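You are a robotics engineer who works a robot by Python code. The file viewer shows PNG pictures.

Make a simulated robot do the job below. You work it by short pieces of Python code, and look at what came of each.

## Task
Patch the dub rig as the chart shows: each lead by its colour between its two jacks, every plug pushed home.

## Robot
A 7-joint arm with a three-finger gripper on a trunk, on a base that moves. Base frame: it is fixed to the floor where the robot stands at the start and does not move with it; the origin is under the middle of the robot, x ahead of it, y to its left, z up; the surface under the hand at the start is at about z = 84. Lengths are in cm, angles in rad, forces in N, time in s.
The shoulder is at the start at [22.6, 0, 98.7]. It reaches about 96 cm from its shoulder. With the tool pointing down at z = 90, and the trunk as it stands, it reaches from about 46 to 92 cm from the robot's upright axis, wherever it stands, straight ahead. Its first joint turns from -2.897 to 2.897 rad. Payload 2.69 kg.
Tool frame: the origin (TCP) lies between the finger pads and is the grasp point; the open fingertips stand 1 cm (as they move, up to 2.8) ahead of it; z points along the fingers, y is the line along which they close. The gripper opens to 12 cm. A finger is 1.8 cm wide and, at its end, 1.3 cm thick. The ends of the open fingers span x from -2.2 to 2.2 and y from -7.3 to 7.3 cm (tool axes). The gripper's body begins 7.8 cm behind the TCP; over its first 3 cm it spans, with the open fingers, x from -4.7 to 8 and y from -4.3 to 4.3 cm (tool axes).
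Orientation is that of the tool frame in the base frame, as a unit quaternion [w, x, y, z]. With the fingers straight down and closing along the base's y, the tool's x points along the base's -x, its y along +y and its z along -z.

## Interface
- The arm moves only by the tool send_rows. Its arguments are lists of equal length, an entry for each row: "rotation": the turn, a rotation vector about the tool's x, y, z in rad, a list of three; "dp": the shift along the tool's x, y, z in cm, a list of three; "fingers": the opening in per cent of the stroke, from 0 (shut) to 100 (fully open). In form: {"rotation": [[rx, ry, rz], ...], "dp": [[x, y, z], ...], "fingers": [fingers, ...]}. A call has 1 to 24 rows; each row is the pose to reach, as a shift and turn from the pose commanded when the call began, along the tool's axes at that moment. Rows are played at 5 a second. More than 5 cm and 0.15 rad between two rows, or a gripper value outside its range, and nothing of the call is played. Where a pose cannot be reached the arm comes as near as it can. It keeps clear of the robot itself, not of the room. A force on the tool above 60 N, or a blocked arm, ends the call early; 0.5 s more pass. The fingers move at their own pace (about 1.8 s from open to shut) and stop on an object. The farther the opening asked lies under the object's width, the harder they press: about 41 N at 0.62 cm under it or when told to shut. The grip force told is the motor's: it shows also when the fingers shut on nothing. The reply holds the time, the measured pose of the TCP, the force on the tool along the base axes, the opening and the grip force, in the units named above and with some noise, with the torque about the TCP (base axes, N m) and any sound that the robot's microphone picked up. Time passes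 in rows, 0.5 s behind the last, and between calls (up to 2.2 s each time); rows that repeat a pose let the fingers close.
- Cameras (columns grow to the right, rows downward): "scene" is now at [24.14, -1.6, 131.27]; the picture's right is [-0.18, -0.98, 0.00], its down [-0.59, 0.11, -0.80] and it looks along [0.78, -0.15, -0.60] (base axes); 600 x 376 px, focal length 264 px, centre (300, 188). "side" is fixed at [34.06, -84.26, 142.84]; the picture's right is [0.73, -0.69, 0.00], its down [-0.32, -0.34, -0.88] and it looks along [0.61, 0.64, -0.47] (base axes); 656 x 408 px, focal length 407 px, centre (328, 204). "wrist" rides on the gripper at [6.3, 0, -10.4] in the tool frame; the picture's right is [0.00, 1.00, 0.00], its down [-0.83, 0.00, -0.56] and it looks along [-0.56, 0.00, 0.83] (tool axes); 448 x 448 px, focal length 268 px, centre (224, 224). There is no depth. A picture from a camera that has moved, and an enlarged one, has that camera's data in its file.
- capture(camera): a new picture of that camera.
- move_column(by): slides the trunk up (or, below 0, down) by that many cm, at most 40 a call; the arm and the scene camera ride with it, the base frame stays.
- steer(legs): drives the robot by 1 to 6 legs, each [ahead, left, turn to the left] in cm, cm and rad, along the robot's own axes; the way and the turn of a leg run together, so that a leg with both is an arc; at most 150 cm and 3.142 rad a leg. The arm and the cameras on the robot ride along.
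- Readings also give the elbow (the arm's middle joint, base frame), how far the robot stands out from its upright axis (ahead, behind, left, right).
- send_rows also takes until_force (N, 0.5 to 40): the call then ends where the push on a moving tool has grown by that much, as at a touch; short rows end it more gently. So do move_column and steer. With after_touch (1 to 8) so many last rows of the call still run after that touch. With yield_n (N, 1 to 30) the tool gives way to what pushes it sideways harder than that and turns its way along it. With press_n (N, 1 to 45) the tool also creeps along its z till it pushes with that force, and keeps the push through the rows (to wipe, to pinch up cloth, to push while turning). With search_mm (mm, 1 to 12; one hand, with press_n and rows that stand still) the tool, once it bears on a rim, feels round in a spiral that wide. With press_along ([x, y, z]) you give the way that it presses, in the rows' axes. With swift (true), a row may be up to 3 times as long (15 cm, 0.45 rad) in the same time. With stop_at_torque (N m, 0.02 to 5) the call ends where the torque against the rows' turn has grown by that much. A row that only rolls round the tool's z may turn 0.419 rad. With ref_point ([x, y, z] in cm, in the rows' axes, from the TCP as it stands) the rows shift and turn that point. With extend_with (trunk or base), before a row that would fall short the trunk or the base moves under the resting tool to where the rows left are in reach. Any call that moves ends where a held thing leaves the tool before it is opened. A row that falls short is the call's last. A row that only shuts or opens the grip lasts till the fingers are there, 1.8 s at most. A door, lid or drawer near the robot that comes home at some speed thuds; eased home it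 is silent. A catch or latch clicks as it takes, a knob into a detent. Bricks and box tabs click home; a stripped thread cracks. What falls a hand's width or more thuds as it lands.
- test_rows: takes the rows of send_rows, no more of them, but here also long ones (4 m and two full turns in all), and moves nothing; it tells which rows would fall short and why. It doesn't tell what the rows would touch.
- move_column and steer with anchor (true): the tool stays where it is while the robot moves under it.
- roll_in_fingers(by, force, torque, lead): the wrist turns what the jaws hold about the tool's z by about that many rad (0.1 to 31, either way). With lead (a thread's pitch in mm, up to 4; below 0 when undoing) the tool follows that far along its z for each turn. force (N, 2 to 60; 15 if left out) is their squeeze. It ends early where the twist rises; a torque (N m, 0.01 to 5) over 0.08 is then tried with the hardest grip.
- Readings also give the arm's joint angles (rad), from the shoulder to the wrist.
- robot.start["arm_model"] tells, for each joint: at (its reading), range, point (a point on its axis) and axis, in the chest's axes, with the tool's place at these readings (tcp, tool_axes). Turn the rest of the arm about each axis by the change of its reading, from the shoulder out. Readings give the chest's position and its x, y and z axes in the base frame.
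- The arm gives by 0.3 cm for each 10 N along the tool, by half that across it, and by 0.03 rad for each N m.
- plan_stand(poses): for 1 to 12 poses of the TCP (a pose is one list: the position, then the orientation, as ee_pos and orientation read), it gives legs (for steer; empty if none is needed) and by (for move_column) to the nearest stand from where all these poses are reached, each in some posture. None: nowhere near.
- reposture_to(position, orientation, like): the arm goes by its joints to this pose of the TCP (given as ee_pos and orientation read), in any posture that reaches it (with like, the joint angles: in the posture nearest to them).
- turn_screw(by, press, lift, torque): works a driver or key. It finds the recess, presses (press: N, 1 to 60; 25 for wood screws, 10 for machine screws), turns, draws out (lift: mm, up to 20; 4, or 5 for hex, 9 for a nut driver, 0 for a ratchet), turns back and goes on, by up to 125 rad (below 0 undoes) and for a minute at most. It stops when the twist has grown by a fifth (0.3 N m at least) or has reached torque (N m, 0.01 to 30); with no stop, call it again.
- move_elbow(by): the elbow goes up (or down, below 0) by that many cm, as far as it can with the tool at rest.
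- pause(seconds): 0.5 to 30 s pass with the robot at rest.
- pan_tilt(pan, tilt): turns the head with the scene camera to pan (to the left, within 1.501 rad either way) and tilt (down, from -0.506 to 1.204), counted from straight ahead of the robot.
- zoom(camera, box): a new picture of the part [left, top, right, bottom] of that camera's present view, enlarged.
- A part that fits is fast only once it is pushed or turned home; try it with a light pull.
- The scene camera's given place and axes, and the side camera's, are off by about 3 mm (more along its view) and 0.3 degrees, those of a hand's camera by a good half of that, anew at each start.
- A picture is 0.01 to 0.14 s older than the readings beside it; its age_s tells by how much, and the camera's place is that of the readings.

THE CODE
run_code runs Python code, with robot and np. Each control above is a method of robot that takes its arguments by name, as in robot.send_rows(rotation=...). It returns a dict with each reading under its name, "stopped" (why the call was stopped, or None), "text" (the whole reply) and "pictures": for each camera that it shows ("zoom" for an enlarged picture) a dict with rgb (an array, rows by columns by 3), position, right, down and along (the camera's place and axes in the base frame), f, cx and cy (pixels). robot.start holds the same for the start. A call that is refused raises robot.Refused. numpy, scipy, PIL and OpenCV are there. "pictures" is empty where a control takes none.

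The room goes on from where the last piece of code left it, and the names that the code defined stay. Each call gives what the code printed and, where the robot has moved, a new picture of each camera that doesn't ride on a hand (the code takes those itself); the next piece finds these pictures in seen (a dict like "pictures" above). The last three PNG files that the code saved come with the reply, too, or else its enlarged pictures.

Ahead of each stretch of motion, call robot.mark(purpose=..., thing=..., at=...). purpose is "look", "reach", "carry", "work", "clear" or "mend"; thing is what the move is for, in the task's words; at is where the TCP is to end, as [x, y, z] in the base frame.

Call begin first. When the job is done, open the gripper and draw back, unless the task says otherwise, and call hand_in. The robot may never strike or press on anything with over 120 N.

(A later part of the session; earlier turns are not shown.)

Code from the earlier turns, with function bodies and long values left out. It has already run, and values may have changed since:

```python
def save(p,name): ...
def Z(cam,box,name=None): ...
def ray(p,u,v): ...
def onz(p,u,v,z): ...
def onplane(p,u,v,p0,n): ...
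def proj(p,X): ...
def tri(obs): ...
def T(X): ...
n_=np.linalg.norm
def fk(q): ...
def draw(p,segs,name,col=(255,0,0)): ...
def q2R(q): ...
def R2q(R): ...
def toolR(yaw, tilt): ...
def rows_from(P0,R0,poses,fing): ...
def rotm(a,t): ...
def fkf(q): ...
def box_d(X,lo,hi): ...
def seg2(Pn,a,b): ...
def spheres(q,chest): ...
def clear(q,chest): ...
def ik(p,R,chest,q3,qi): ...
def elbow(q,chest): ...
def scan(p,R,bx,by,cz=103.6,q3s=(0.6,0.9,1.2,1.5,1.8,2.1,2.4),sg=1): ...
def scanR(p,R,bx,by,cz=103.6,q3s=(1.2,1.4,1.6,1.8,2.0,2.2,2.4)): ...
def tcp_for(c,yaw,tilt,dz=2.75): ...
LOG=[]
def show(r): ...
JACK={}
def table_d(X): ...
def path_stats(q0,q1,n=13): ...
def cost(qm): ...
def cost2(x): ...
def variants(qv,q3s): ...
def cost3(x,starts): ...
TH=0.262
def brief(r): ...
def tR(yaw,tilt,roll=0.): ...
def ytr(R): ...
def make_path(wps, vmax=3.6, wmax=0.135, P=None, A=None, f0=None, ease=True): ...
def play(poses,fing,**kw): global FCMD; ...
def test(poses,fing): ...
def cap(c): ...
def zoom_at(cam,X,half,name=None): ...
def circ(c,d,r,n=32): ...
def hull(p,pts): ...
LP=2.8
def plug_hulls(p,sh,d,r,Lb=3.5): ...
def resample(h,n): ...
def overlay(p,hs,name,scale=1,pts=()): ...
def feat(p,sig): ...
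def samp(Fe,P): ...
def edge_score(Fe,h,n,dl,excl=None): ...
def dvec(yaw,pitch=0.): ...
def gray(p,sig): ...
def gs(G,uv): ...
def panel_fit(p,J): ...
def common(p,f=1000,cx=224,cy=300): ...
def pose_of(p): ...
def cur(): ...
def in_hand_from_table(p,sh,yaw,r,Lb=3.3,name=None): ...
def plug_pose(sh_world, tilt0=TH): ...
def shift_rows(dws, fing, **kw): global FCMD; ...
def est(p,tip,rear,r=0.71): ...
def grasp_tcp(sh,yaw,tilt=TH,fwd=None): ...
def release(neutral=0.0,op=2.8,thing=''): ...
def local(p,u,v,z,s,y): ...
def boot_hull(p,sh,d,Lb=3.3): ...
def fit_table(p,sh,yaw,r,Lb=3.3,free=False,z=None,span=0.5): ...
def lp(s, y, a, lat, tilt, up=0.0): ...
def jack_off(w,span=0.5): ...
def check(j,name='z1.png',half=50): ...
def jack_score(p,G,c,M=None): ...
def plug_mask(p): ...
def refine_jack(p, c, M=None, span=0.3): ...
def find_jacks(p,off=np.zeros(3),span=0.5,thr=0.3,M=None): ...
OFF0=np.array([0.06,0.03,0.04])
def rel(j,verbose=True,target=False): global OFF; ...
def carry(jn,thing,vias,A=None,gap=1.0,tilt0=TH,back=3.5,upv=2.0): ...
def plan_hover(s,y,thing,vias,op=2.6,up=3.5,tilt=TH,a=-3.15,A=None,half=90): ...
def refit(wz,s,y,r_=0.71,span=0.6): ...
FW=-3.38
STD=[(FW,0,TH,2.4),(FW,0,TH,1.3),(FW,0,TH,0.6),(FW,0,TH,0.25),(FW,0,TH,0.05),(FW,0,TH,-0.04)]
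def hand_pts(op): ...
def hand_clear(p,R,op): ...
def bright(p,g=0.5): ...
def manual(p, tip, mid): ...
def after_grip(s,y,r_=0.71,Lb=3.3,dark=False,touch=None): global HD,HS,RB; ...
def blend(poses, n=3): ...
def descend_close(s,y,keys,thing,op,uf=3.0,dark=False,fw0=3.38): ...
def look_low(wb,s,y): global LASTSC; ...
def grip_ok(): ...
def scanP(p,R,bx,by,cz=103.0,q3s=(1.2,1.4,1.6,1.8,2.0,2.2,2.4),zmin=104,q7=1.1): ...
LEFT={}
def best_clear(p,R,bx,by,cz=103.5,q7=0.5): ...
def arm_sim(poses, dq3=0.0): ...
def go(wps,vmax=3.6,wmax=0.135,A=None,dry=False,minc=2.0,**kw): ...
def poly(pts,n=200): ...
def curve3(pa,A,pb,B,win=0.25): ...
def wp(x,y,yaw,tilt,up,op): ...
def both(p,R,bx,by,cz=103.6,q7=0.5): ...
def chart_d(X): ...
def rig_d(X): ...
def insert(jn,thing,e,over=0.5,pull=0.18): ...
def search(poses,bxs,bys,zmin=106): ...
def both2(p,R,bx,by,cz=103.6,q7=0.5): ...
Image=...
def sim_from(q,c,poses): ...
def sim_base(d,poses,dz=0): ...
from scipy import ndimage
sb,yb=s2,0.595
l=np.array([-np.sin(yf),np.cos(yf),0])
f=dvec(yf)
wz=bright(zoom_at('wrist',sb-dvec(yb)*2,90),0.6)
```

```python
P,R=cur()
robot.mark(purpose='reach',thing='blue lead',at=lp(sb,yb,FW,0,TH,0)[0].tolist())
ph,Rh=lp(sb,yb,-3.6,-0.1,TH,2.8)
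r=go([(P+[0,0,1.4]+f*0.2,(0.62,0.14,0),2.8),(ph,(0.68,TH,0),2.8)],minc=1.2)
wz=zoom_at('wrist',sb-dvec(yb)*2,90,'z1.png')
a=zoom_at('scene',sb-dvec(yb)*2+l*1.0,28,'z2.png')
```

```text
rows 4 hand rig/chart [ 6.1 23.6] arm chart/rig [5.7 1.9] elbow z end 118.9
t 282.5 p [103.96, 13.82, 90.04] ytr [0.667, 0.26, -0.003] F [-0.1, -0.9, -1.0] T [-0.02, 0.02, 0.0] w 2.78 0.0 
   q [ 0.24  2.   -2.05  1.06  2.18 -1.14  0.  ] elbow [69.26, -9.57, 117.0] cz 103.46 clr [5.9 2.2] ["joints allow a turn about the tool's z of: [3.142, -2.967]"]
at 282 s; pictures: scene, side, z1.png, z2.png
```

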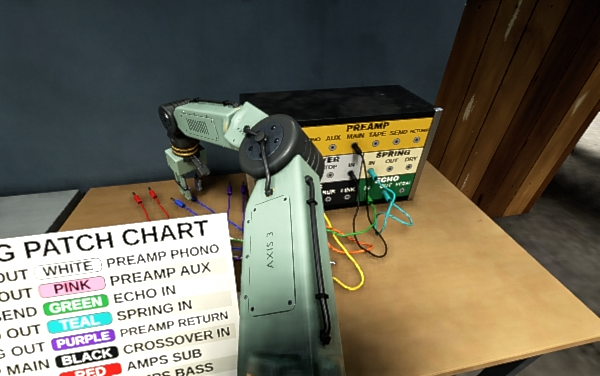

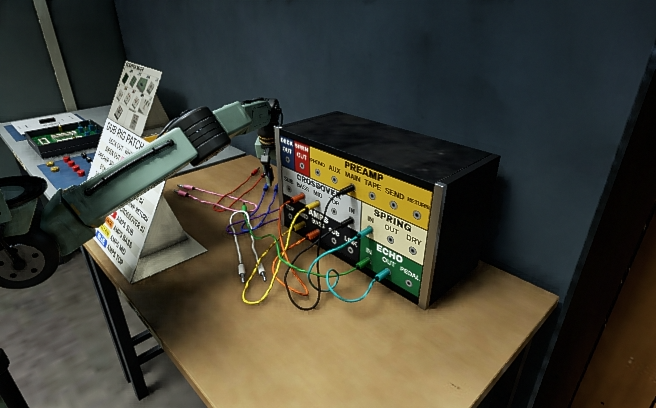

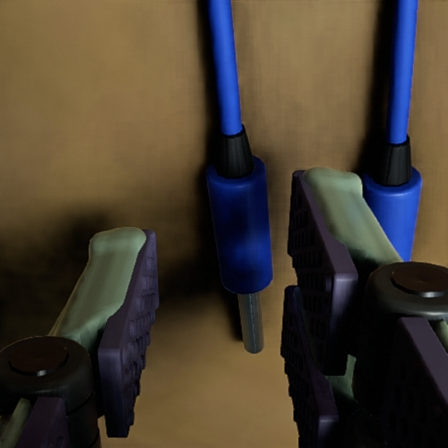

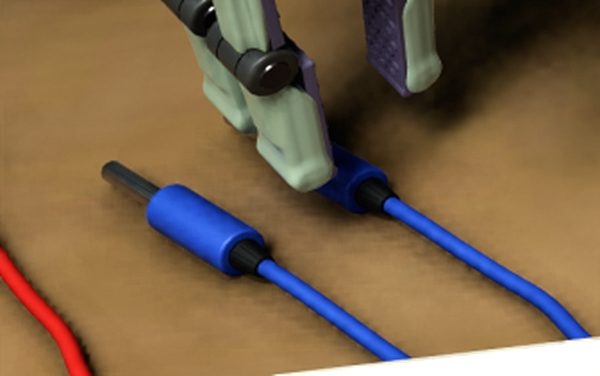

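```python
s2,y2=manual(wz,(254,352),(236,172));print(s2,y2)
sb,yb=refit(bright(wz,0.6),s2,y2,span=0.2)
print('L right edge',local(wz,362,185,84.71,sb,yb),local(wz,421,185,84.71,sb,yb))
sc=zoom_at('scene',sb-dvec(yb)*2+l*1.0,28);print(est(sc,(108,167),(243,252)))
sL,yL,_=est(sc,(108,167),(243,252));print([(np.array([(x-sb)@dvec(yb),(x-sb)@np.array([-np.sin(yb),np.cos(yb),0])]).round(2)) for x in (sL,sL-dvec(yL)*3.3)])
```

```text
[106.35  16.52  84.71] 0.7791440843074171
plug [106.3   16.48  84.71] 0.789 score 9.6
L right edge [-2.69  2.98] [-2.54  4.38]
(array([104.15,  19.37,  84.71]), np.float64(0.7706240230393593), np.float64(6.363130846629276))
[array([0.54, 3.56]), array([-2.76,  3.62])]
at 282 s; pictures: z1.png
```

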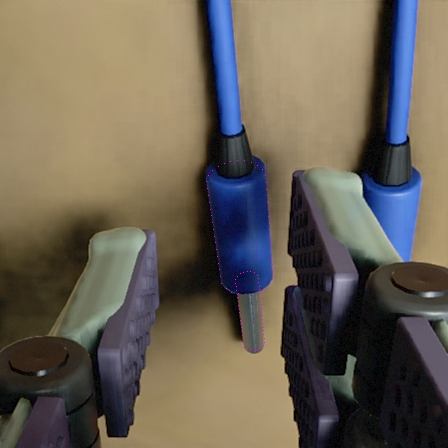

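```python
LEFT['blueL']=(sL,yL)
keys=[(a_,-0.2,t_,u_) for a_,_,t_,u_ in STD]
print(arm_sim([lp(sb,yb,*k) for k in keys])[0].round(1)[[0,-1]])
wz=descend_close(sb,yb,keys,'blue lead',2.8,dark=True)
print(wz is not None and grip_ok())
```

```text
[[  5.4   1.7 115.9]
 [  5.2   1.3 114.9]]
t 284.2 p [104.17, 14.03, 87.37] ytr [0.784, 0.258, 0.004] F [1.0, -0.3, 0.1] T [0.0, -0.02, 0.02] w 2.78 0.1 
   q [ 0.25  1.91 -1.98  1.03  2.11 -1.16 -0.12] elbow [70.06, -10.53, 113.96] cz 103.13 clr [5.  0.8] ["joints allow a turn about the tool's z of: [3.316, -2.967]"] 
forward 3.26 left 0.43 dyaw -0.011 up 0.12 score 9.4
t 285.4 p [103.79, 14.39, 87.27] ytr [0.784, 0.264, 0.008] F [-0.6, 0.6, 0.4] T [0.03, -0.01, 0.01] w 1.44 40.7 
   q [ 0.26  1.92 -1.98  1.06  2.11 -1.15 -0.1 ] elbow [69.97, -10.47, 114.14] cz 103.13 clr [5.3 1. ] ['mean force: [-0.24, 0.3, 0.87]', "joints allow a turn about the tool's z of: [3.316, -2.967]"] 
HS [-2.62 -0.11  3.37] HD [-0.965, -0.02, 0.261] P [103.73  14.2   87.28] forward 3.41
True
at 285 s; pictures: scene, side, z3.png, z2.png
```

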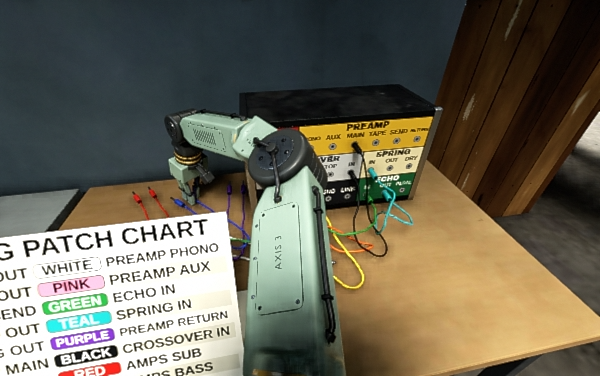

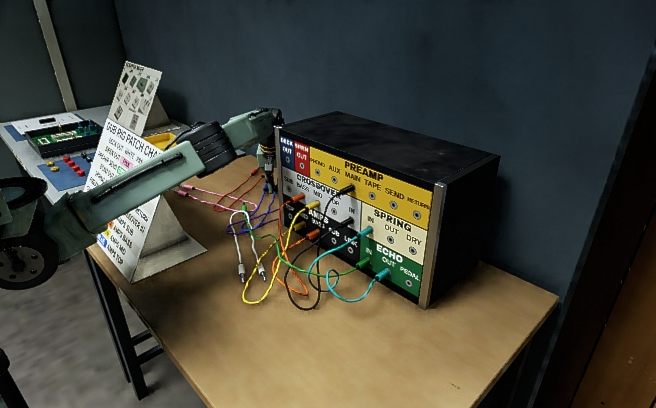

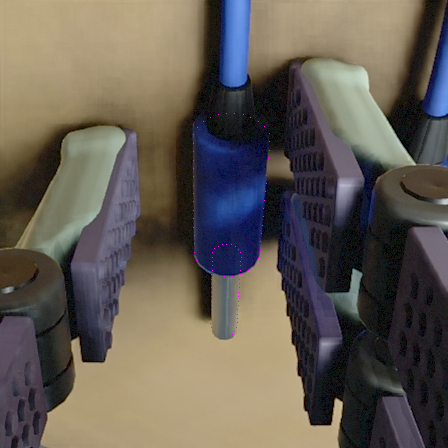

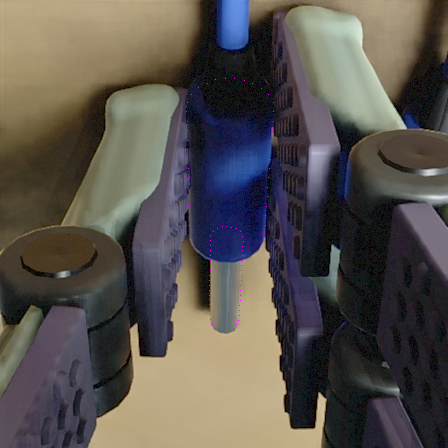

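```python
a=zoom_at('side',np.array([88,2,86.]),55,'z1.png')
P,R=cur()
vias=[(P+[-1.2,1.0,3.0],(0.74,TH,0),0),(np.array([96.5,13,97.5]),(0.55,TH,0),0),(np.array([86.5,6,100.5]),(0.25,TH,0),0),(np.array([82.0,-3.5,98.0]),(0.05,TH,0),0)]
j=JACK['AMPS TOP'];pp,Rp=plug_pose(j+OFF0-[LP+1.0,0,0]);a_=ytr(Rp);print(pp,a_)
poses,fing=make_path(vias+[(pp+[-2.5,0,2.2],a_,0),(pp,a_,0)]);print(test(poses,fing));print(arm_sim(poses)[0].round(1).tolist());print([hand_clear(p,Rr,1.4) for p,Rr in poses])
```

```text
[85.62 -7.65 90.96] [ 0.02  0.26 -0.  ]
every row is in reach
[[5.3, 1.5, 114.4], [5.9, 2.9, 116.1], [7.3, 4.8, 118.6], [9.0, 6.9, 121.1], [10.7, 8.3, 122.4], [11.7, 9.1, 122.8], [11.6, 8.9, 123.1], [11.4, 9.1, 123.4], [11.0, 9.4, 123.6], [10.0, 9.7, 123.7], [8.3, 10.2, 123.7], [7.4, 10.6, 123.3], [6.5, 10.3, 122.2], [6.2, 9.5, 120.9], [7.2, 7.5, 120.0], [7.7, 6.7, 119.6]]
[(8.6, 25.1), (9.6, 24.2), (9.7, 22.5), (9.6, 20.6), (9.4, 18.1), (8.7, 15.2), (8.7, 12.3), (7.7, 9.6), (6.9, 7.3), (7.4, 5.4), (7.5, 3.9), (7.6, 3.2), (7.3, 4.4), (6.4, 5.8), (4.6, 6.9), (3.9, 7.3)]
at 285 s; pictures: scene, side, z1.png
```

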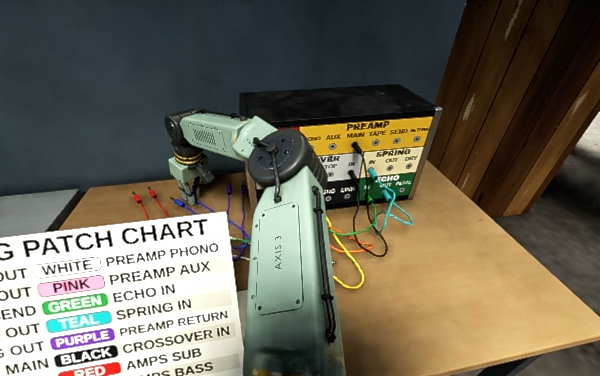

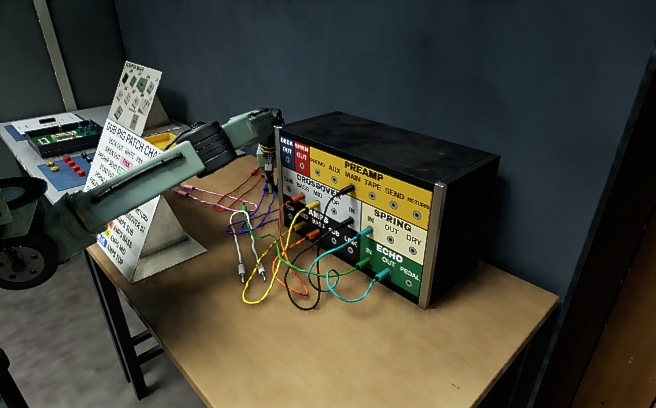

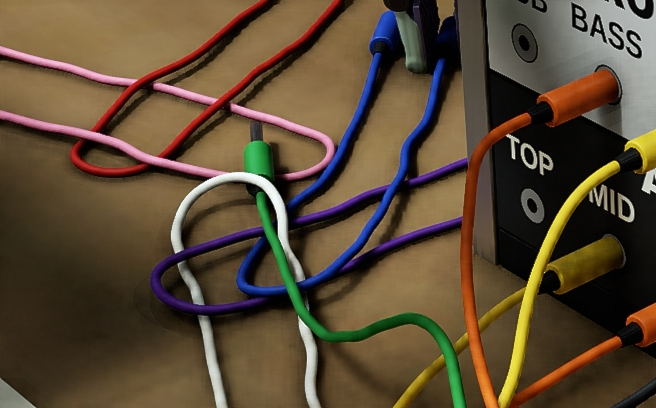

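```python
vias=[(P+[-1.2,1.0,3.0],(0.74,TH,0),0),(np.array([96.5,12.5,96.5]),(0.55,TH,0),0),(np.array([87.5,5,98.5]),(0.25,TH,0),0),(np.array([83.3,-3.5,96.5]),(0.05,TH,0),0)]
e=carry('AMPS TOP','blue lead',vias,back=2.0,upv=2.2) 
```

```text
rows 15 hand rig/chart [3.9 4.4] arm chart/rig [5.3 1.5] elbow z end 120.5
t 288.9 p [85.56, -7.59, 91.01] ytr [0.018, 0.267, -0.002] F [1.1, 0.1, 0.9] T [0.0, -0.02, -0.01] w 1.44 41.0 
   q [ 1.09  1.74 -1.41  2.01  1.58 -1.49  0.93] elbow [55.79, -34.55, 110.32] cz 103.79 clr [7.5 6.9] ["joints allow a turn about the tool's z of: [2.094, -3.84]"] 
jacks 1 T res [0.] off [0.06 0.01 0.04] shoulder-jack [-3.92  0.09  0.09] dir [1.0, 0.003, 0.002]
at 289 s; pictures: scene, side, z1.png
```

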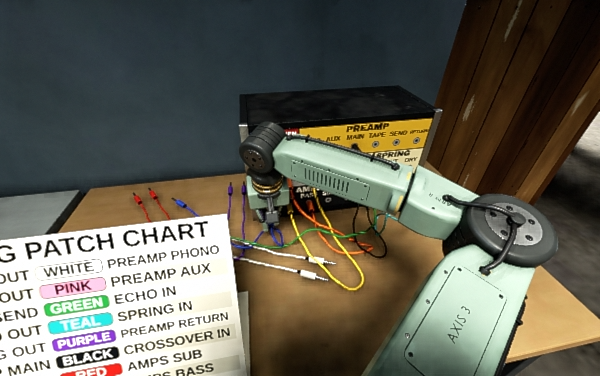

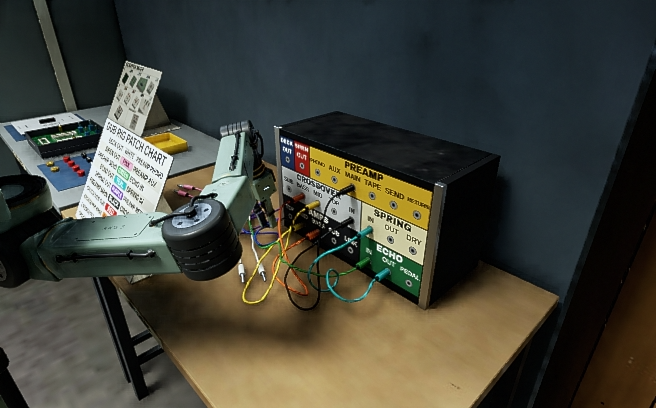

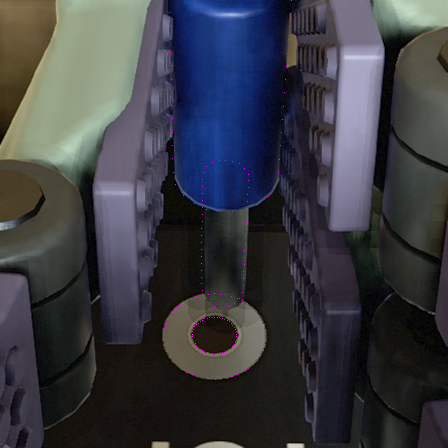

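```python
ok=insert('AMPS TOP','blue lead',e)
```

```text
t 290.7 p [88.21, -7.7, 91.08] ytr [0.018, 0.259, -0.0] F [-4.6, -1.5, 0.3] T [-0.07, 0.11, -0.08] w 1.44 41.2 
   q [ 1.03  1.73 -1.42  1.91  1.57 -1.49  0.88] elbow [57.23, -33.92, 110.16] cz 103.8 clr [10.2  4.2] ["joints allow a turn about the tool's z of: [2.094, -3.84]"] 
jacks 0  res [] off [0.06 0.03 0.04] shoulder-jack [-1.21  0.05  0.07] dir [1.0, 0.004, -0.003]
t 292.5 p [89.51, -7.56, 91.13] ytr [0.018, 0.253, -0.004] F [-16.4, -0.9, 0.7] T [0.0, 0.29, -0.01] w 1.44 40.1 
   q [ 1.    1.75 -1.43  1.85  1.59 -1.49  0.85] elbow [58.1, -32.69, 110.18] cz 103.32 clr [11.7  2.6] ["joints allow a turn about the tool's z of: [2.094, -3.84]", 'heard: snap'] 
jacks 0  res [] off [0.06 0.03 0.04] shoulder-jack [0.03 0.07 0.1 ] dir [1.0, 0.003, -0.012]
t 293.4 p [89.29, -7.54, 91.03] ytr [0.02, 0.269, -0.005] F [4.7, -0.8, -0.8] T [-0.02, -0.06, 0.0] w 1.44 40.9 
   q [ 1.02  1.75 -1.43  1.87  1.57 -1.48  0.87] elbow [57.47, -33.36, 109.99] cz 103.17 clr [11.1  3.1] ['mean force: [4.44, 0.11, -0.79]', "joints allow a turn about the tool's z of: [2.094, -3.84]"] 
jacks 0  res [] off [0.06 0.03 0.04] shoulder-jack [-0.04 -0.04  0.06] dir [1.0, 0.002, 0.006]
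HOLDS
at 293 s; pictures: scene, side, z1.png
```

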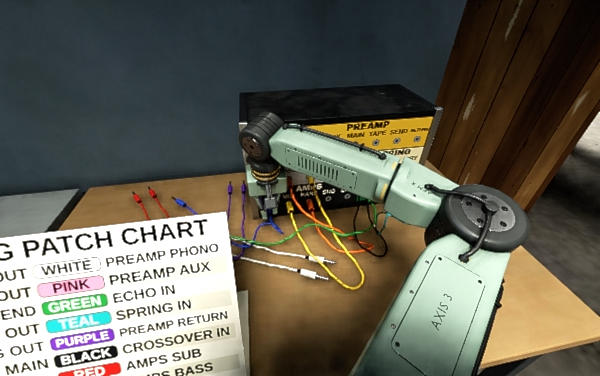

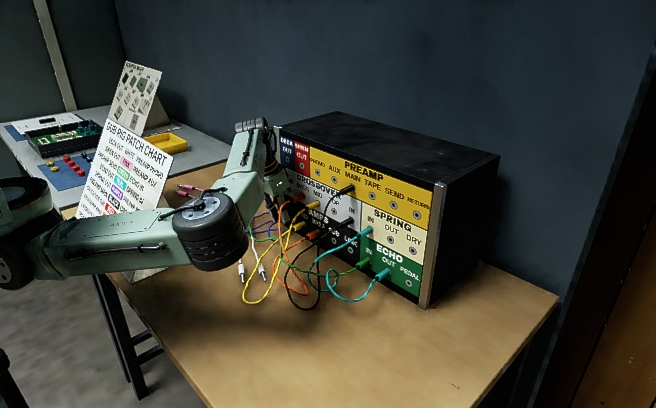

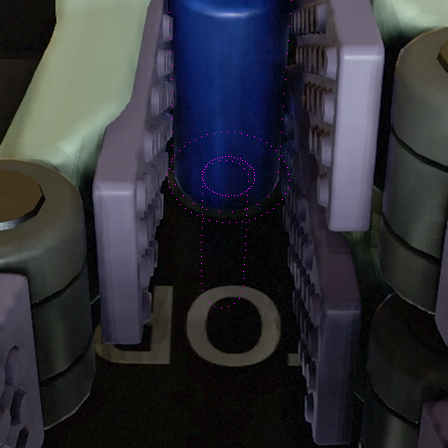

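```python
release(0.15,2.8,'blue lead')
P,R=cur()
robot.mark(purpose='reach',thing='purple lead',at=[90.5,4.3,87.05])
r=go([(P+[-1.8,0,3],(0.02,TH,0),2.8),(np.array([86.3,-4.0,96.5]),(0.03,0.22,0),2.6),wp(90.5,4.3,0.05,0.1,4.5,2.4)])
w=cap('wrist');save(bright(w,0.7),'z1.png');a=zoom_at('side',np.array([88,2,86.]),55,'z2.png');b=zoom_at('scene',np.array([90,2,86.]),55,'z3.png')
```

```text
t 294.0 p [89.34, -7.77, 91.14] ytr [0.02, 0.269, -0.005] F [-0.1, 0.2, -0.2] T [0.0, 0.02, 0.01] w 2.79 0.0 
   q [ 1.02  1.75 -1.43  1.88  1.57 -1.48  0.87] elbow [57.47, -33.36, 109.99] cz 103.18 clr [11.   3.3] ["joints allow a turn about the tool's z of: [2.094, -3.84]"] 
rows 8 hand rig/chart [0.8 7.9] arm chart/rig [10.1  2.6] elbow z end 111.4
t 296.0 p [90.88, 4.35, 91.53] ytr [0.048, 0.094, 0.006] F [0.1, 0.0, 0.1] T [-0.01, 0.0, 0.0] w 2.43 0.0 
   q [ 0.66  1.79 -1.48  1.62  1.72 -1.59  0.93] elbow [65.91, -23.8, 111.25] cz 103.15 clr [11.  2.] ["joints allow a turn about the tool's z of: [2.094, -3.84]"]
at 296 s; pictures: scene, side, z1.png, z2.png, z3.png
```

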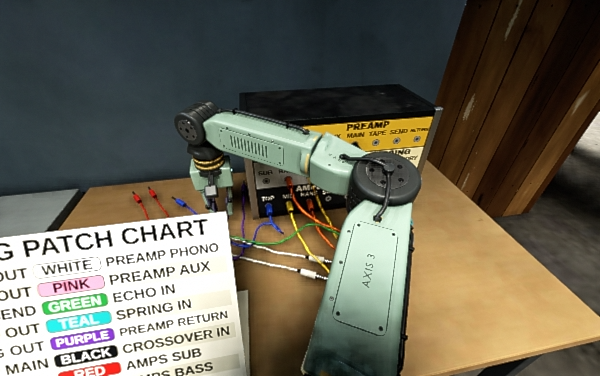

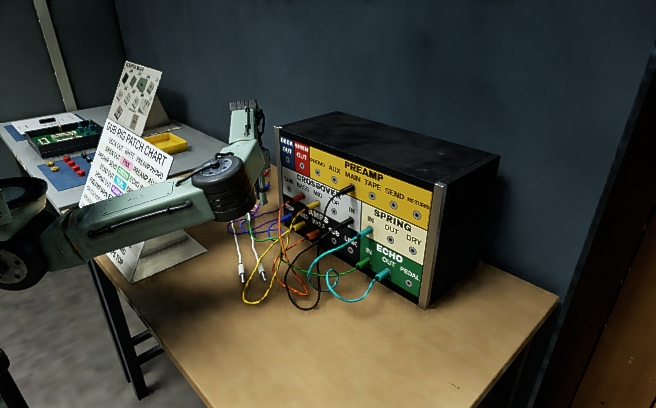

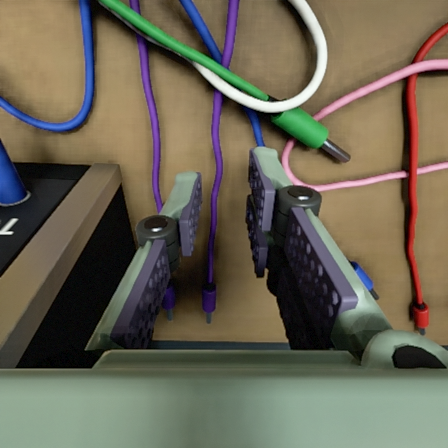

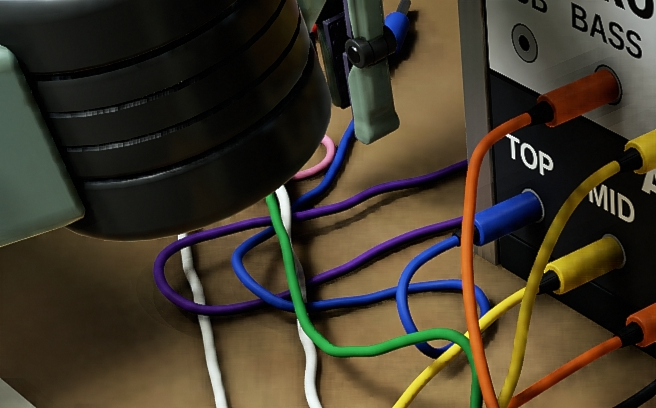

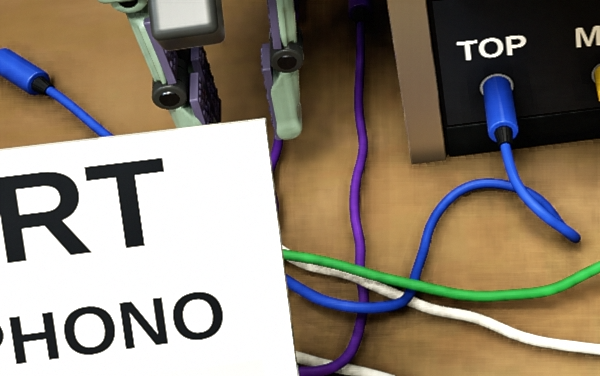

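```python
im=np.asarray(w['rgb']).astype(float)
print('purpleL',[onz(w,u,v,84.2).round(2)[:2].tolist() for u,v in [(216,115),(216,135),(218,160),(219,175),(217,200),(214,225)]])
print('blueL',[onz(w,u,v,84.2).round(2)[:2].tolist() for u,v in [(252,115),(258,135),(260,146)]],'green',onz(w,280,112,85).round(1),'white',onz(w,240,95,85).round(1))
wz=zoom_at('wrist',np.array([90.5,4.5,84.2]),70,'z1.png')
W=[(np.array([91,4.2,87.05]),(0.05,0.1,0),0),(np.array([90.3,4.5,97]),(0.05,0.15,0),0),(np.array([88,4.5,112]),(0.05,0.35,0),0),(np.array([83,2,128]),(-0.05,0.8,0),0),(np.array([78,-5,139]),(-0.2,1.15,0),0),(np.array([76,-25,141]),(-0.5,1.25,0),0),(np.array([80,-48,138]),(-0.7,1.2,0),0),(np.array([82,-58,130]),(-0.7,1.1,0),0),(np.array([68,-56,110]),(-0.7,0.6,0),0),(np.array([58,-44,94]),(-0.9,0.3,0),0)]
poses,fing=make_path(W);print(len(poses),test(poses,fing));o,q=sim_from(np.array(LOG[-1]['joint angles']),cur()[0]-fkf(np.array(LOG[-1]['joint angles']))[0],poses);print(o.round(1)[::2].tolist(),q)
```

```text
purpleL [[88.93, 3.63], [90.17, 3.68], [91.9, 3.87], [93.04, 3.99], [95.18, 3.93], [97.65, 3.77]]
blueL [[88.81, 5.84], [90.03, 6.37], [90.76, 6.6]] green [88.3  7.3 85. ] white [87.5  4.9 85. ]
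49 every row is in reach
[[10.8, 1.9, 110.9, 0.0], [10.5, 2.1, 110.6, 0.0], [10.9, 4.8, 114.0, 0.0], [12.7, 8.2, 117.4, 0.0], [15.5, 14.1, 120.6, 0.0], [16.8, 20.6, 123.5, 0.0], [16.8, 27.0, 125.0, 0.0], [16.8, 32.0, 125.4, 0.1], [16.8, 33.4, 125.7, 0.1], [16.8, 35.8, 125.3, 0.0], [16.8, 37.9, 123.8, 0.0], [16.8, 39.9, 122.0, 0.0], [16.8, 40.6, 120.3, 0.0], [16.8, 39.1, 118.8, 0.0], [16.8, 37.1, 117.7, 0.0], [16.8, 35.1, 116.5, 0.0], [16.8, 32.0, 114.7, 0.0], [16.8, 27.9, 111.9, 0.0], [16.8, 27.0, 109.1, 0.0], [16.8, 27.8, 106.5, 0.0], [16.8, 29.0, 103.7, 0.0], [16.8, 29.9, 100.2, 0.0], [16.8, 31.1, 97.3, 0.0], [16.8, 32.6, 96.1, 0.0], [16.8, 33.3, 95.5, 0.0]] [ 1.99  1.3  -1.    2.15  1.37 -2.01  0.87]
at 296 s; pictures: scene, side, z1.png
```

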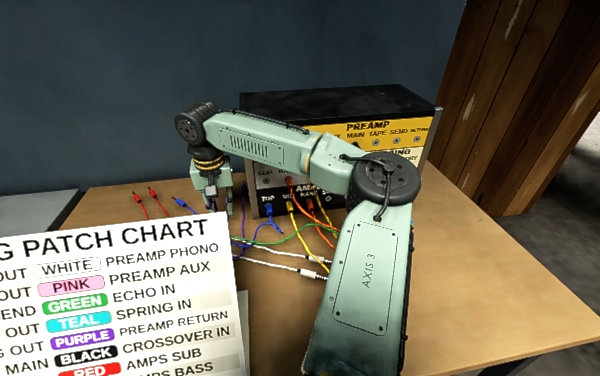

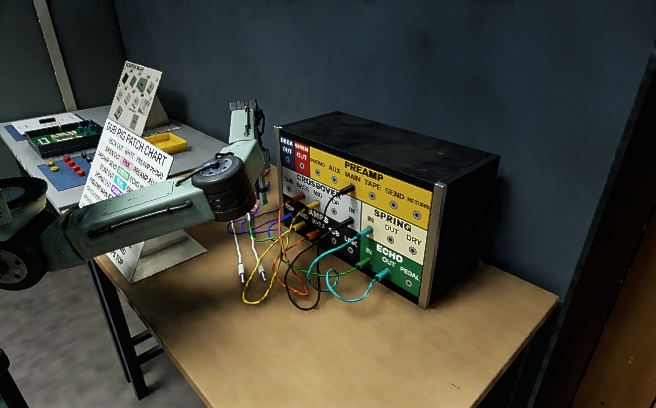

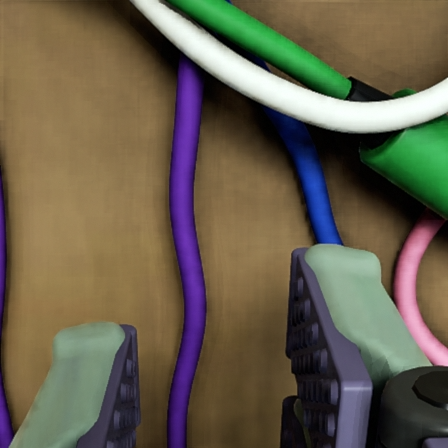

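```python
def pinch_keys(x,y,yaw,tilt,ups): return [lp([x,y],yaw,0,0,tilt,u) for u in ups]
poses=blend(pinch_keys(91.0,3.58,0.07,0.09,[2.8,1.4,0.6,0.25,0.05,-0.08]),2);fg=[2.0/12*100]+[1.6/12*100]*5
o=arm_sim(poses)[0];print(test(poses,fg),o.round(1).tolist(),hand_clear(*poses[-1],1.6))
if o[:,1].min()<1.5: brief(robot.move_elbow(by=6))
r=play(poses,fg,until_force=3)
wz=zoom_at('wrist',np.array([90.5,4.0,84.2]),70,'z1.png');print(pose_of(wz)[0])
```

```text
every row is in reach [[11.0, 1.2, 110.5], [11.0, 1.2, 109.8], [10.9, 1.2, 109.4], [10.9, 1.2, 109.2], [10.9, 1.2, 109.2], [10.9, 1.2, 109.1]] (2.9, 12.5)
t 296.9 p [90.83, 4.35, 91.53] ytr [0.048, 0.096, 0.004] F [-0.3, 0.2, -0.7] T [0.01, -0.01, 0.0] w 2.43 0.0 
   q [ 0.67  1.96 -1.65  1.62  1.88 -1.42  0.89] elbow [64.39, -22.72, 116.55] cz 103.36 clr [10.9  1.9]  
t 299.4 p [90.99, 3.66, 87.16] ytr [0.062, 0.094, -0.001] F [-1.0, -0.6, -0.4] T [-0.06, 0.01, 0.01] w 1.55 0.0 
   q [ 0.68  1.86 -1.66  1.66  1.78 -1.41  0.9 ] elbow [65.14, -23.92, 113.62] cz 103.4 clr [10.9  1. ] ["joints allow a turn about the tool's z of: [2.094, -3.84]"] 
[90.76  3.71 87.21]
at 299 s; pictures: scene, side, z1.png
```

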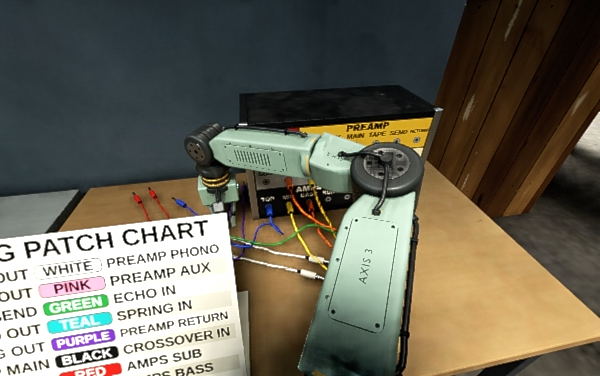

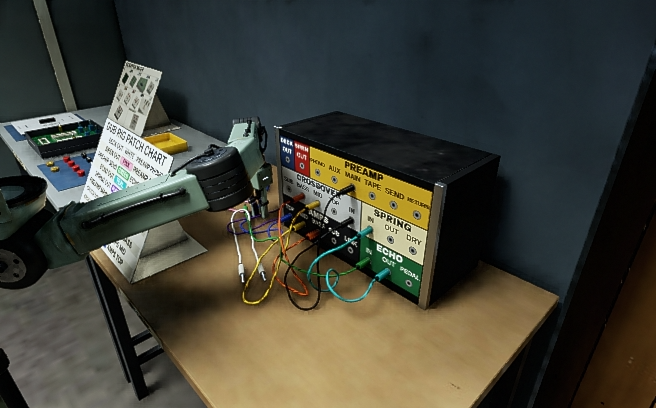

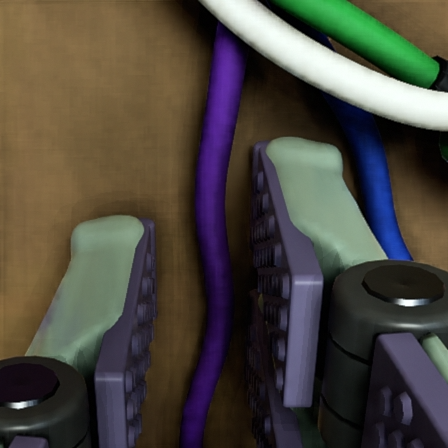

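```python
r=shift_rows([[0,0.05,-0.2]]*3,[1.6/12*100-3,0,0])
wz=zoom_at('wrist',np.array([90.5,4.0,84.2]),70,'z1.png')
```

```text
t 300.5 p [90.98, 3.89, 86.9] ytr [0.062, 0.094, -0.001] F [0.4, 0.0, -0.9] T [-0.03, 0.01, 0.0] w 0.37 40.8 
   q [ 0.67  1.86 -1.66  1.66  1.77 -1.41  0.91] elbow [65.27, -23.56, 113.36] cz 103.4 clr [10.8  1.1] ['mean force: [0.2, 0.15, -0.3]', "joints allow a turn about the tool's z of: [2.094, -3.84]"]
at 301 s; pictures: scene, side, z1.png
```

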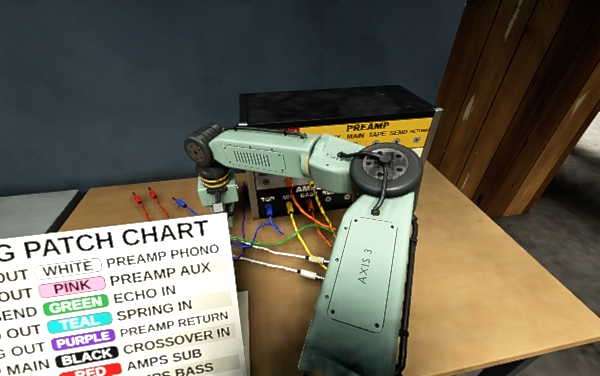

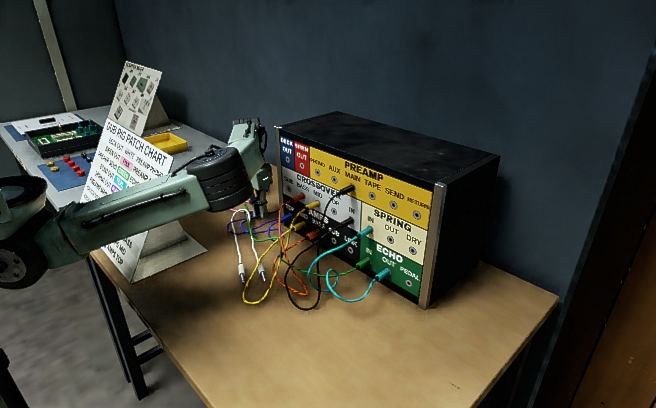

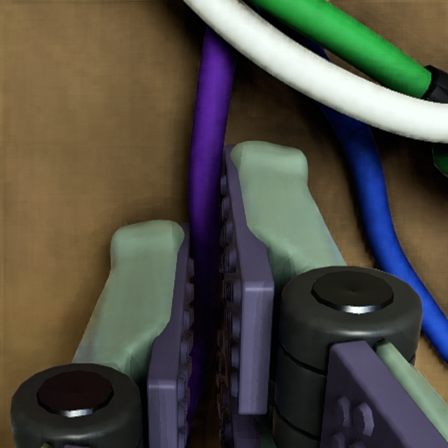

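```python
robot.mark(purpose='carry',thing='purple lead',at=[60,-46,94])
r=go([(np.array([92.8,6.2,90.5]),(0.1,0.1,0),0),(np.array([95.5,9.8,98]),(0.15,0.15,0),0),(np.array([95.5,10.5,108]),(0.15,0.3,0),0),(np.array([93,9,116]),(0.1,0.45,0),0)],vmax=2.4,minc=1.0)
a=zoom_at('side',np.array([90,3,95.]),85,'z2.png');w=cap('wrist');save(bright(w,0.7),'z1.png')
```

```text
rows 16 hand rig/chart [ 3.3 12.6] arm chart/rig [9.9 1.6] elbow z end 124.4
t 304.2 p [93.15, 9.02, 115.62] ytr [0.095, 0.444, 0.001] F [0.3, 0.3, 0.3] T [0.0, 0.01, -0.02] w 0.37 41.3 
   q [ 0.54  2.02 -1.16  1.42  1.63 -1.74  0.86] elbow [64.91, -18.23, 120.27] cz 103.37 clr [13.5 18.1] ["joints allow a turn about the tool's z of: [2.094, -3.84]"]
at 305 s; pictures: scene, side, z2.png, z1.png
```

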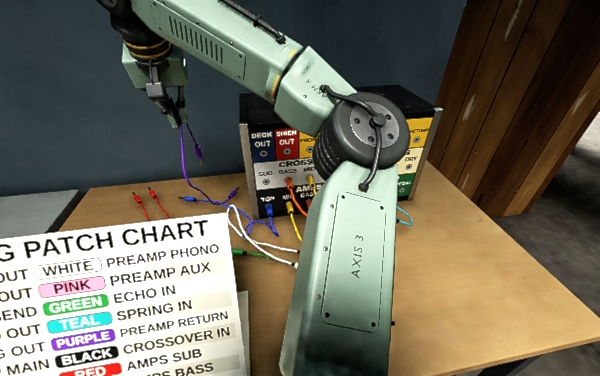

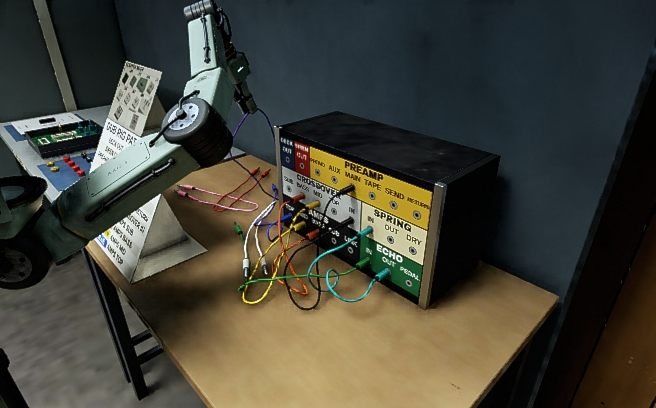

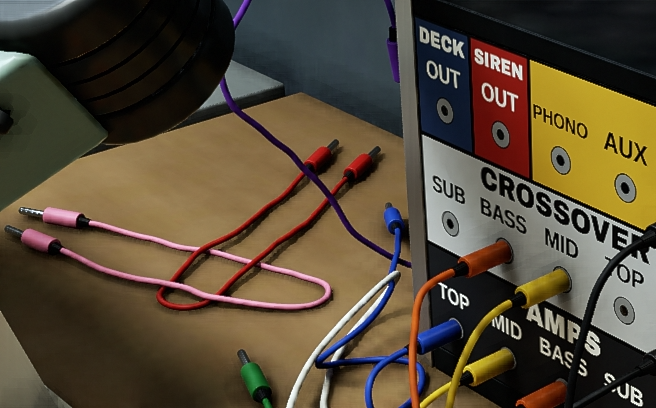

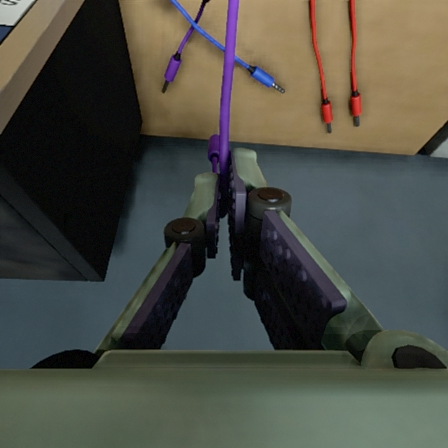

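```python
a=zoom_at('scene',np.array([99,5,87.]),50,'z1.png')
b=zoom_at('wrist',onz(w,210,40,85),70,'z2.png')
c=zoom_at('side',np.array([82,-8,86.]),65,'z3.png')
```

```text
at 307 s; pictures: z1.png, z2.png, z3.png
```

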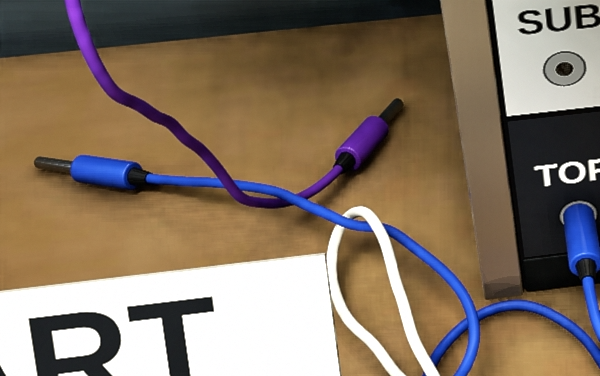

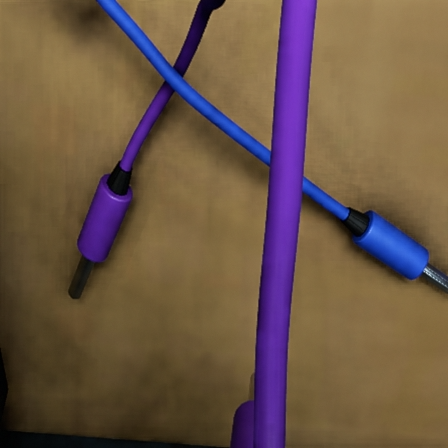

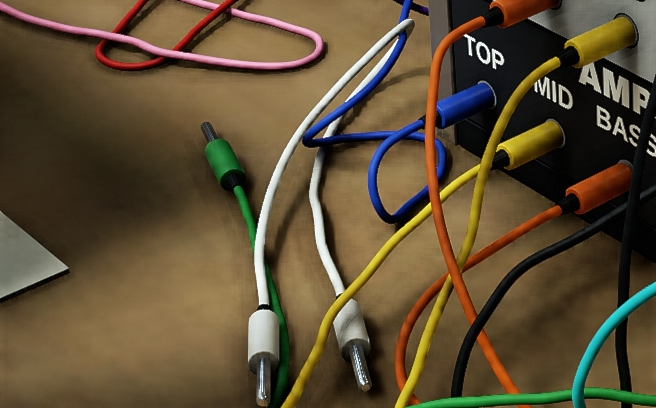

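```python
r=go([(np.array([87,8,123]),(0.05,0.7,0),0),(np.array([82,5,133]),(-0.05,1.0,0),0),(np.array([79.5,1,141]),(-0.15,1.2,0),0)],vmax=2.4)
a=zoom_at('side',np.array([85,2,97.]),100,'z2.png');b=zoom_at('scene',np.array([92,3,90.]),90,'z1.png')
```

```text
rows 15 hand rig/chart [10.4 16.4] arm chart/rig [13.7 18.7] elbow z end 126.0
t 310.5 p [79.37, 0.94, 141.15] ytr [-0.151, 1.197, 0.006] F [0.3, -0.5, 0.3] T [0.01, 0.03, -0.03] w 0.37 41.5 
   q [ 0.76  2.16 -0.58  1.74  1.15 -1.97  1.02] elbow [57.77, -22.95, 125.56] cz 103.34 clr [16.8 29.5] ["joints allow a turn about the tool's z of: [1.92, -4.014]"]
at 311 s; pictures: scene, side, z2.png, z1.png
```

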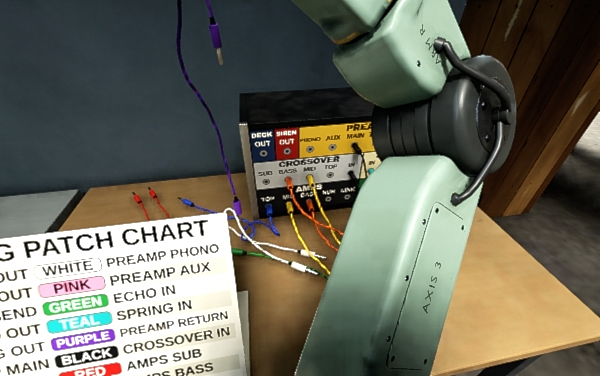

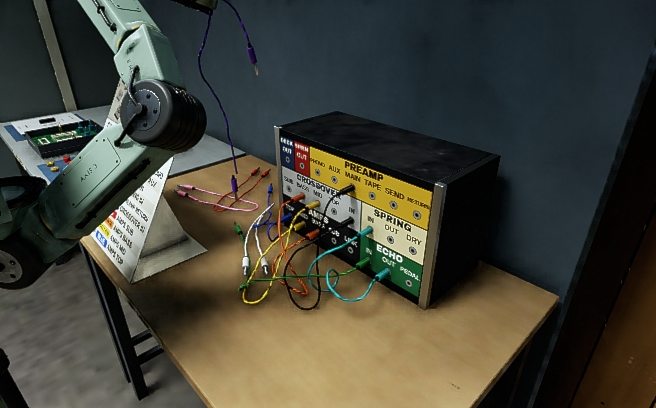

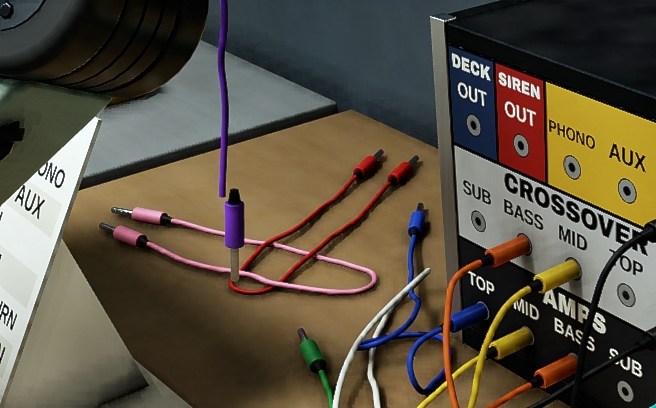

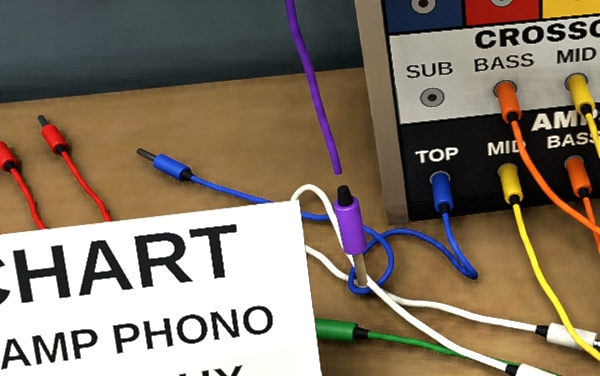

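```python
a=zoom_at('side',np.array([80,1,112.]),130,'z2.png');b=zoom_at('scene',np.array([80,1,112.]),130,'z1.png')
def blobs(p,mask,minn=20):
    lab,n=ndimage.label(mask);out=[]
    for k in range(1,n+1):
        v,u=np.where(lab==k)
        if len(u)>minn: out.append((round(u.mean()),round(v.mean()),len(u)))
    return out
```

```text
at 314 s; pictures: z2.png, z1.png
```

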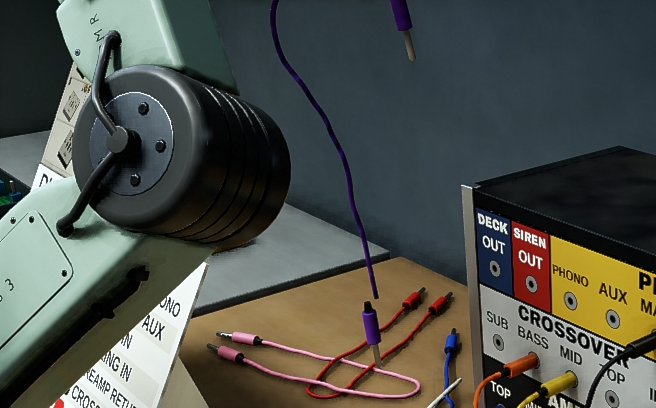

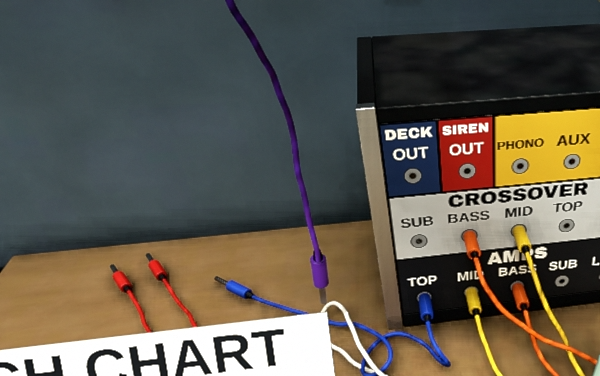

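```python
tiles=[]
for i in range(6):
    a=zoom_at('side',np.array([83,1,99.]),50);tiles.append(np.asarray(a['rgb'])[:,150:500]);print(a.get('age_s'),end=' ')
Image.fromarray(np.vstack([np.hstack(tiles[:3]),np.hstack(tiles[3:])]).astype(np.uint8)).save('z1.png')
```

```text
0.053 0.033 0.023 0.046 0.026 0.049
at 317 s; pictures: z1.png
```

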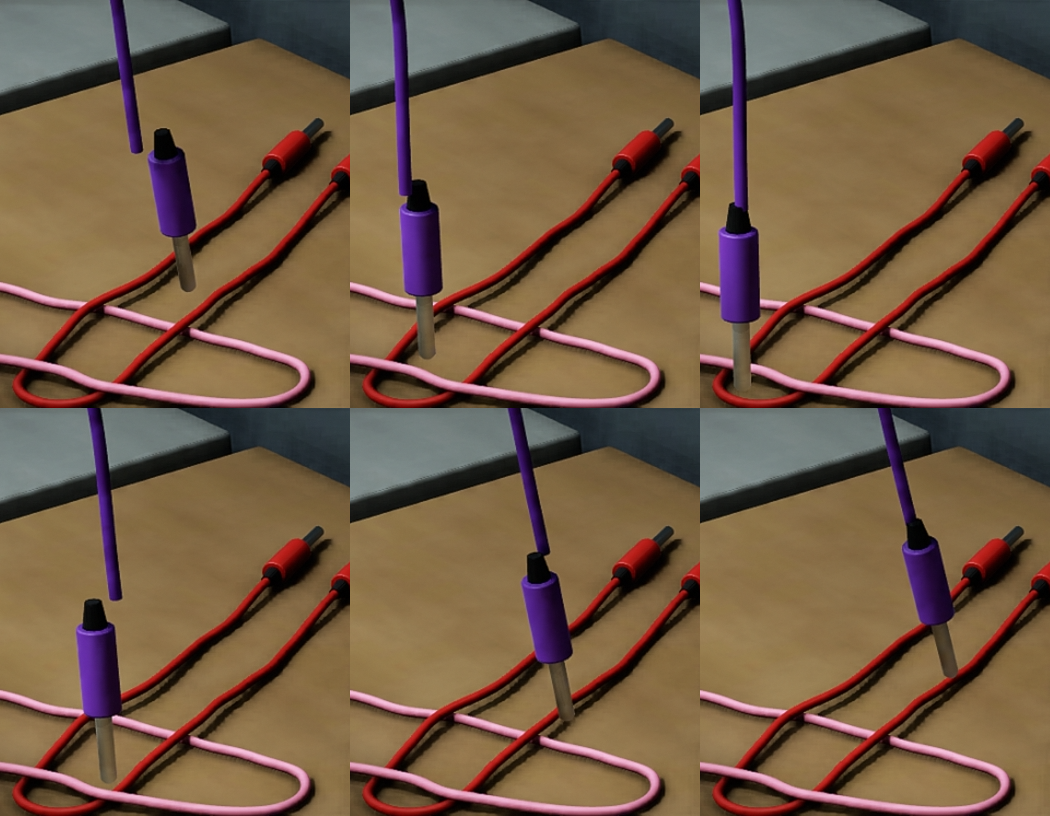

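```python
def fc(W,vmax=3.6):
    poses,fing=make_path(W,vmax);q=np.array(LOG[-1]['joint angles'],float);c=cur()[0]-fkf(q)[0];out=[]
    for pz in poses:
        o,q=sim_from(q,c,[pz]);X,rr=spheres(q,c);h=pz[0]+pz[1][:,2]*2.5
        below=X[:,2]-rr<h[2]-8
        dh=(n_(X[below,:2]-h[:2],axis=1)-rr[below]).min() if below.any() else 99
        tb=(box_d(X,[49.5,-69.7,80],[117,47,84])-rr).min()
        out.append((*o[0],dh,tb))
    return test(poses,fing),np.array(out),q
W=[(np.array([75,-7,142.5]),(-0.3,1.2,0),0),(np.array([72,-20,143]),(-0.5,1.25,0),0),(np.array([73,-38,142]),(-0.75,1.25,0),0),(np.array([79,-53,138]),(-0.9,1.15,0),0),(np.array([82,-57,134]),(-0.9,1.1,0),0)]
t,o,q=fc(W,2.8);print(t,o.min(0).round(1),o[:,3].max(),q)
if 'every row' in t and o[:,4].min()>3:
    r=go(W,vmax=2.8)
    a=zoom_at('side',np.array([82,-57,100.]),150,'z2.png')
```

```text
would fall short: row 3, 4, 5, 8, 9, 10, 11, 12, 13, 14, 15, 16, 17, 18 (row 3: joint 2, 6 at its end (1 is at the shoulder); short by 1.8 cm and 0.035 rad; another posture of the arm reaches the last pose; with extend_with the robot looks for a place from which the rows are in reach) [ 17.   30.  116.9   0.   20.3  17.1] 1.1093004692701267 [ 1.33  1.89 -0.73  1.17  0.82 -1.56  0.52]
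at 320 s; pictures: scene, side
```

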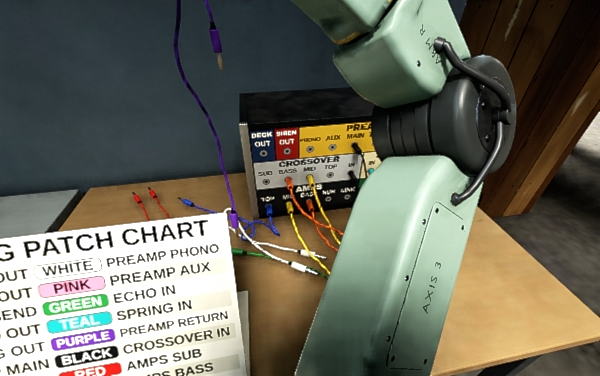

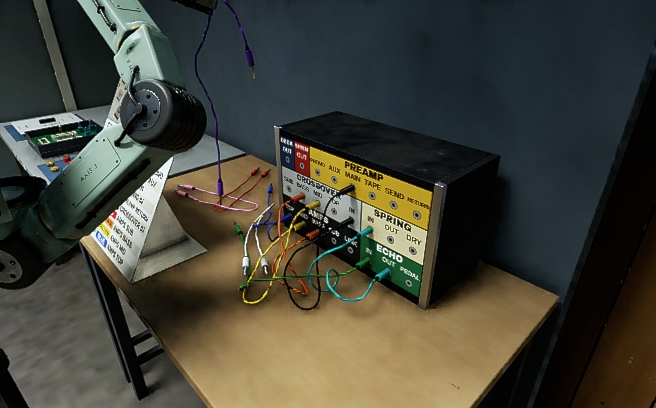

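```python
for tl,xm,zm in [(1.4,73,142),(1.5,73,142),(1.4,75,141),(1.55,75,142)]:
    W=[(np.array([77,-7,zm]),(-0.3,(tl+1.2)/2+0.05,0),0),(np.array([xm,-20,zm]),(-0.5,tl,0),0),(np.array([xm+1,-38,zm-1]),(-0.75,tl,0),0),(np.array([79,-53,138]),(-0.9,1.25,0),0),(np.array([82,-57,134]),(-0.9,1.15,0),0)]
    t,o,q=fc(W,2.8);print(tl,xm,zm,t[:150],o.min(0).round(1),o[:,3].max().round(2),q)
```

```text
1.4 73 142 every row is in reach [ 17.   29.9 114.6   0.   19.1  17.1] 0.01 [ 1.29  1.81 -0.65  1.23  0.7  -1.58  0.49]
1.5 73 142 every row is in reach [ 17.   29.9 113.1   0.   19.4  17.1] 0.01 [ 1.29  1.81 -0.65  1.23  0.69 -1.58  0.49]
1.4 75 141 every row is in reach [ 17.   29.9 114.4   0.   19.6  17.1] 0.01 [ 1.3   1.82 -0.66  1.23  0.71 -1.57  0.5 ]
1.55 75 142 every row is in reach [ 17.   29.9 112.8   0.   19.9  17.1] 0.01 [ 1.3   1.82 -0.66  1.23  0.71 -1.57  0.5 ]
at 325 s; pictures: scene, side
```

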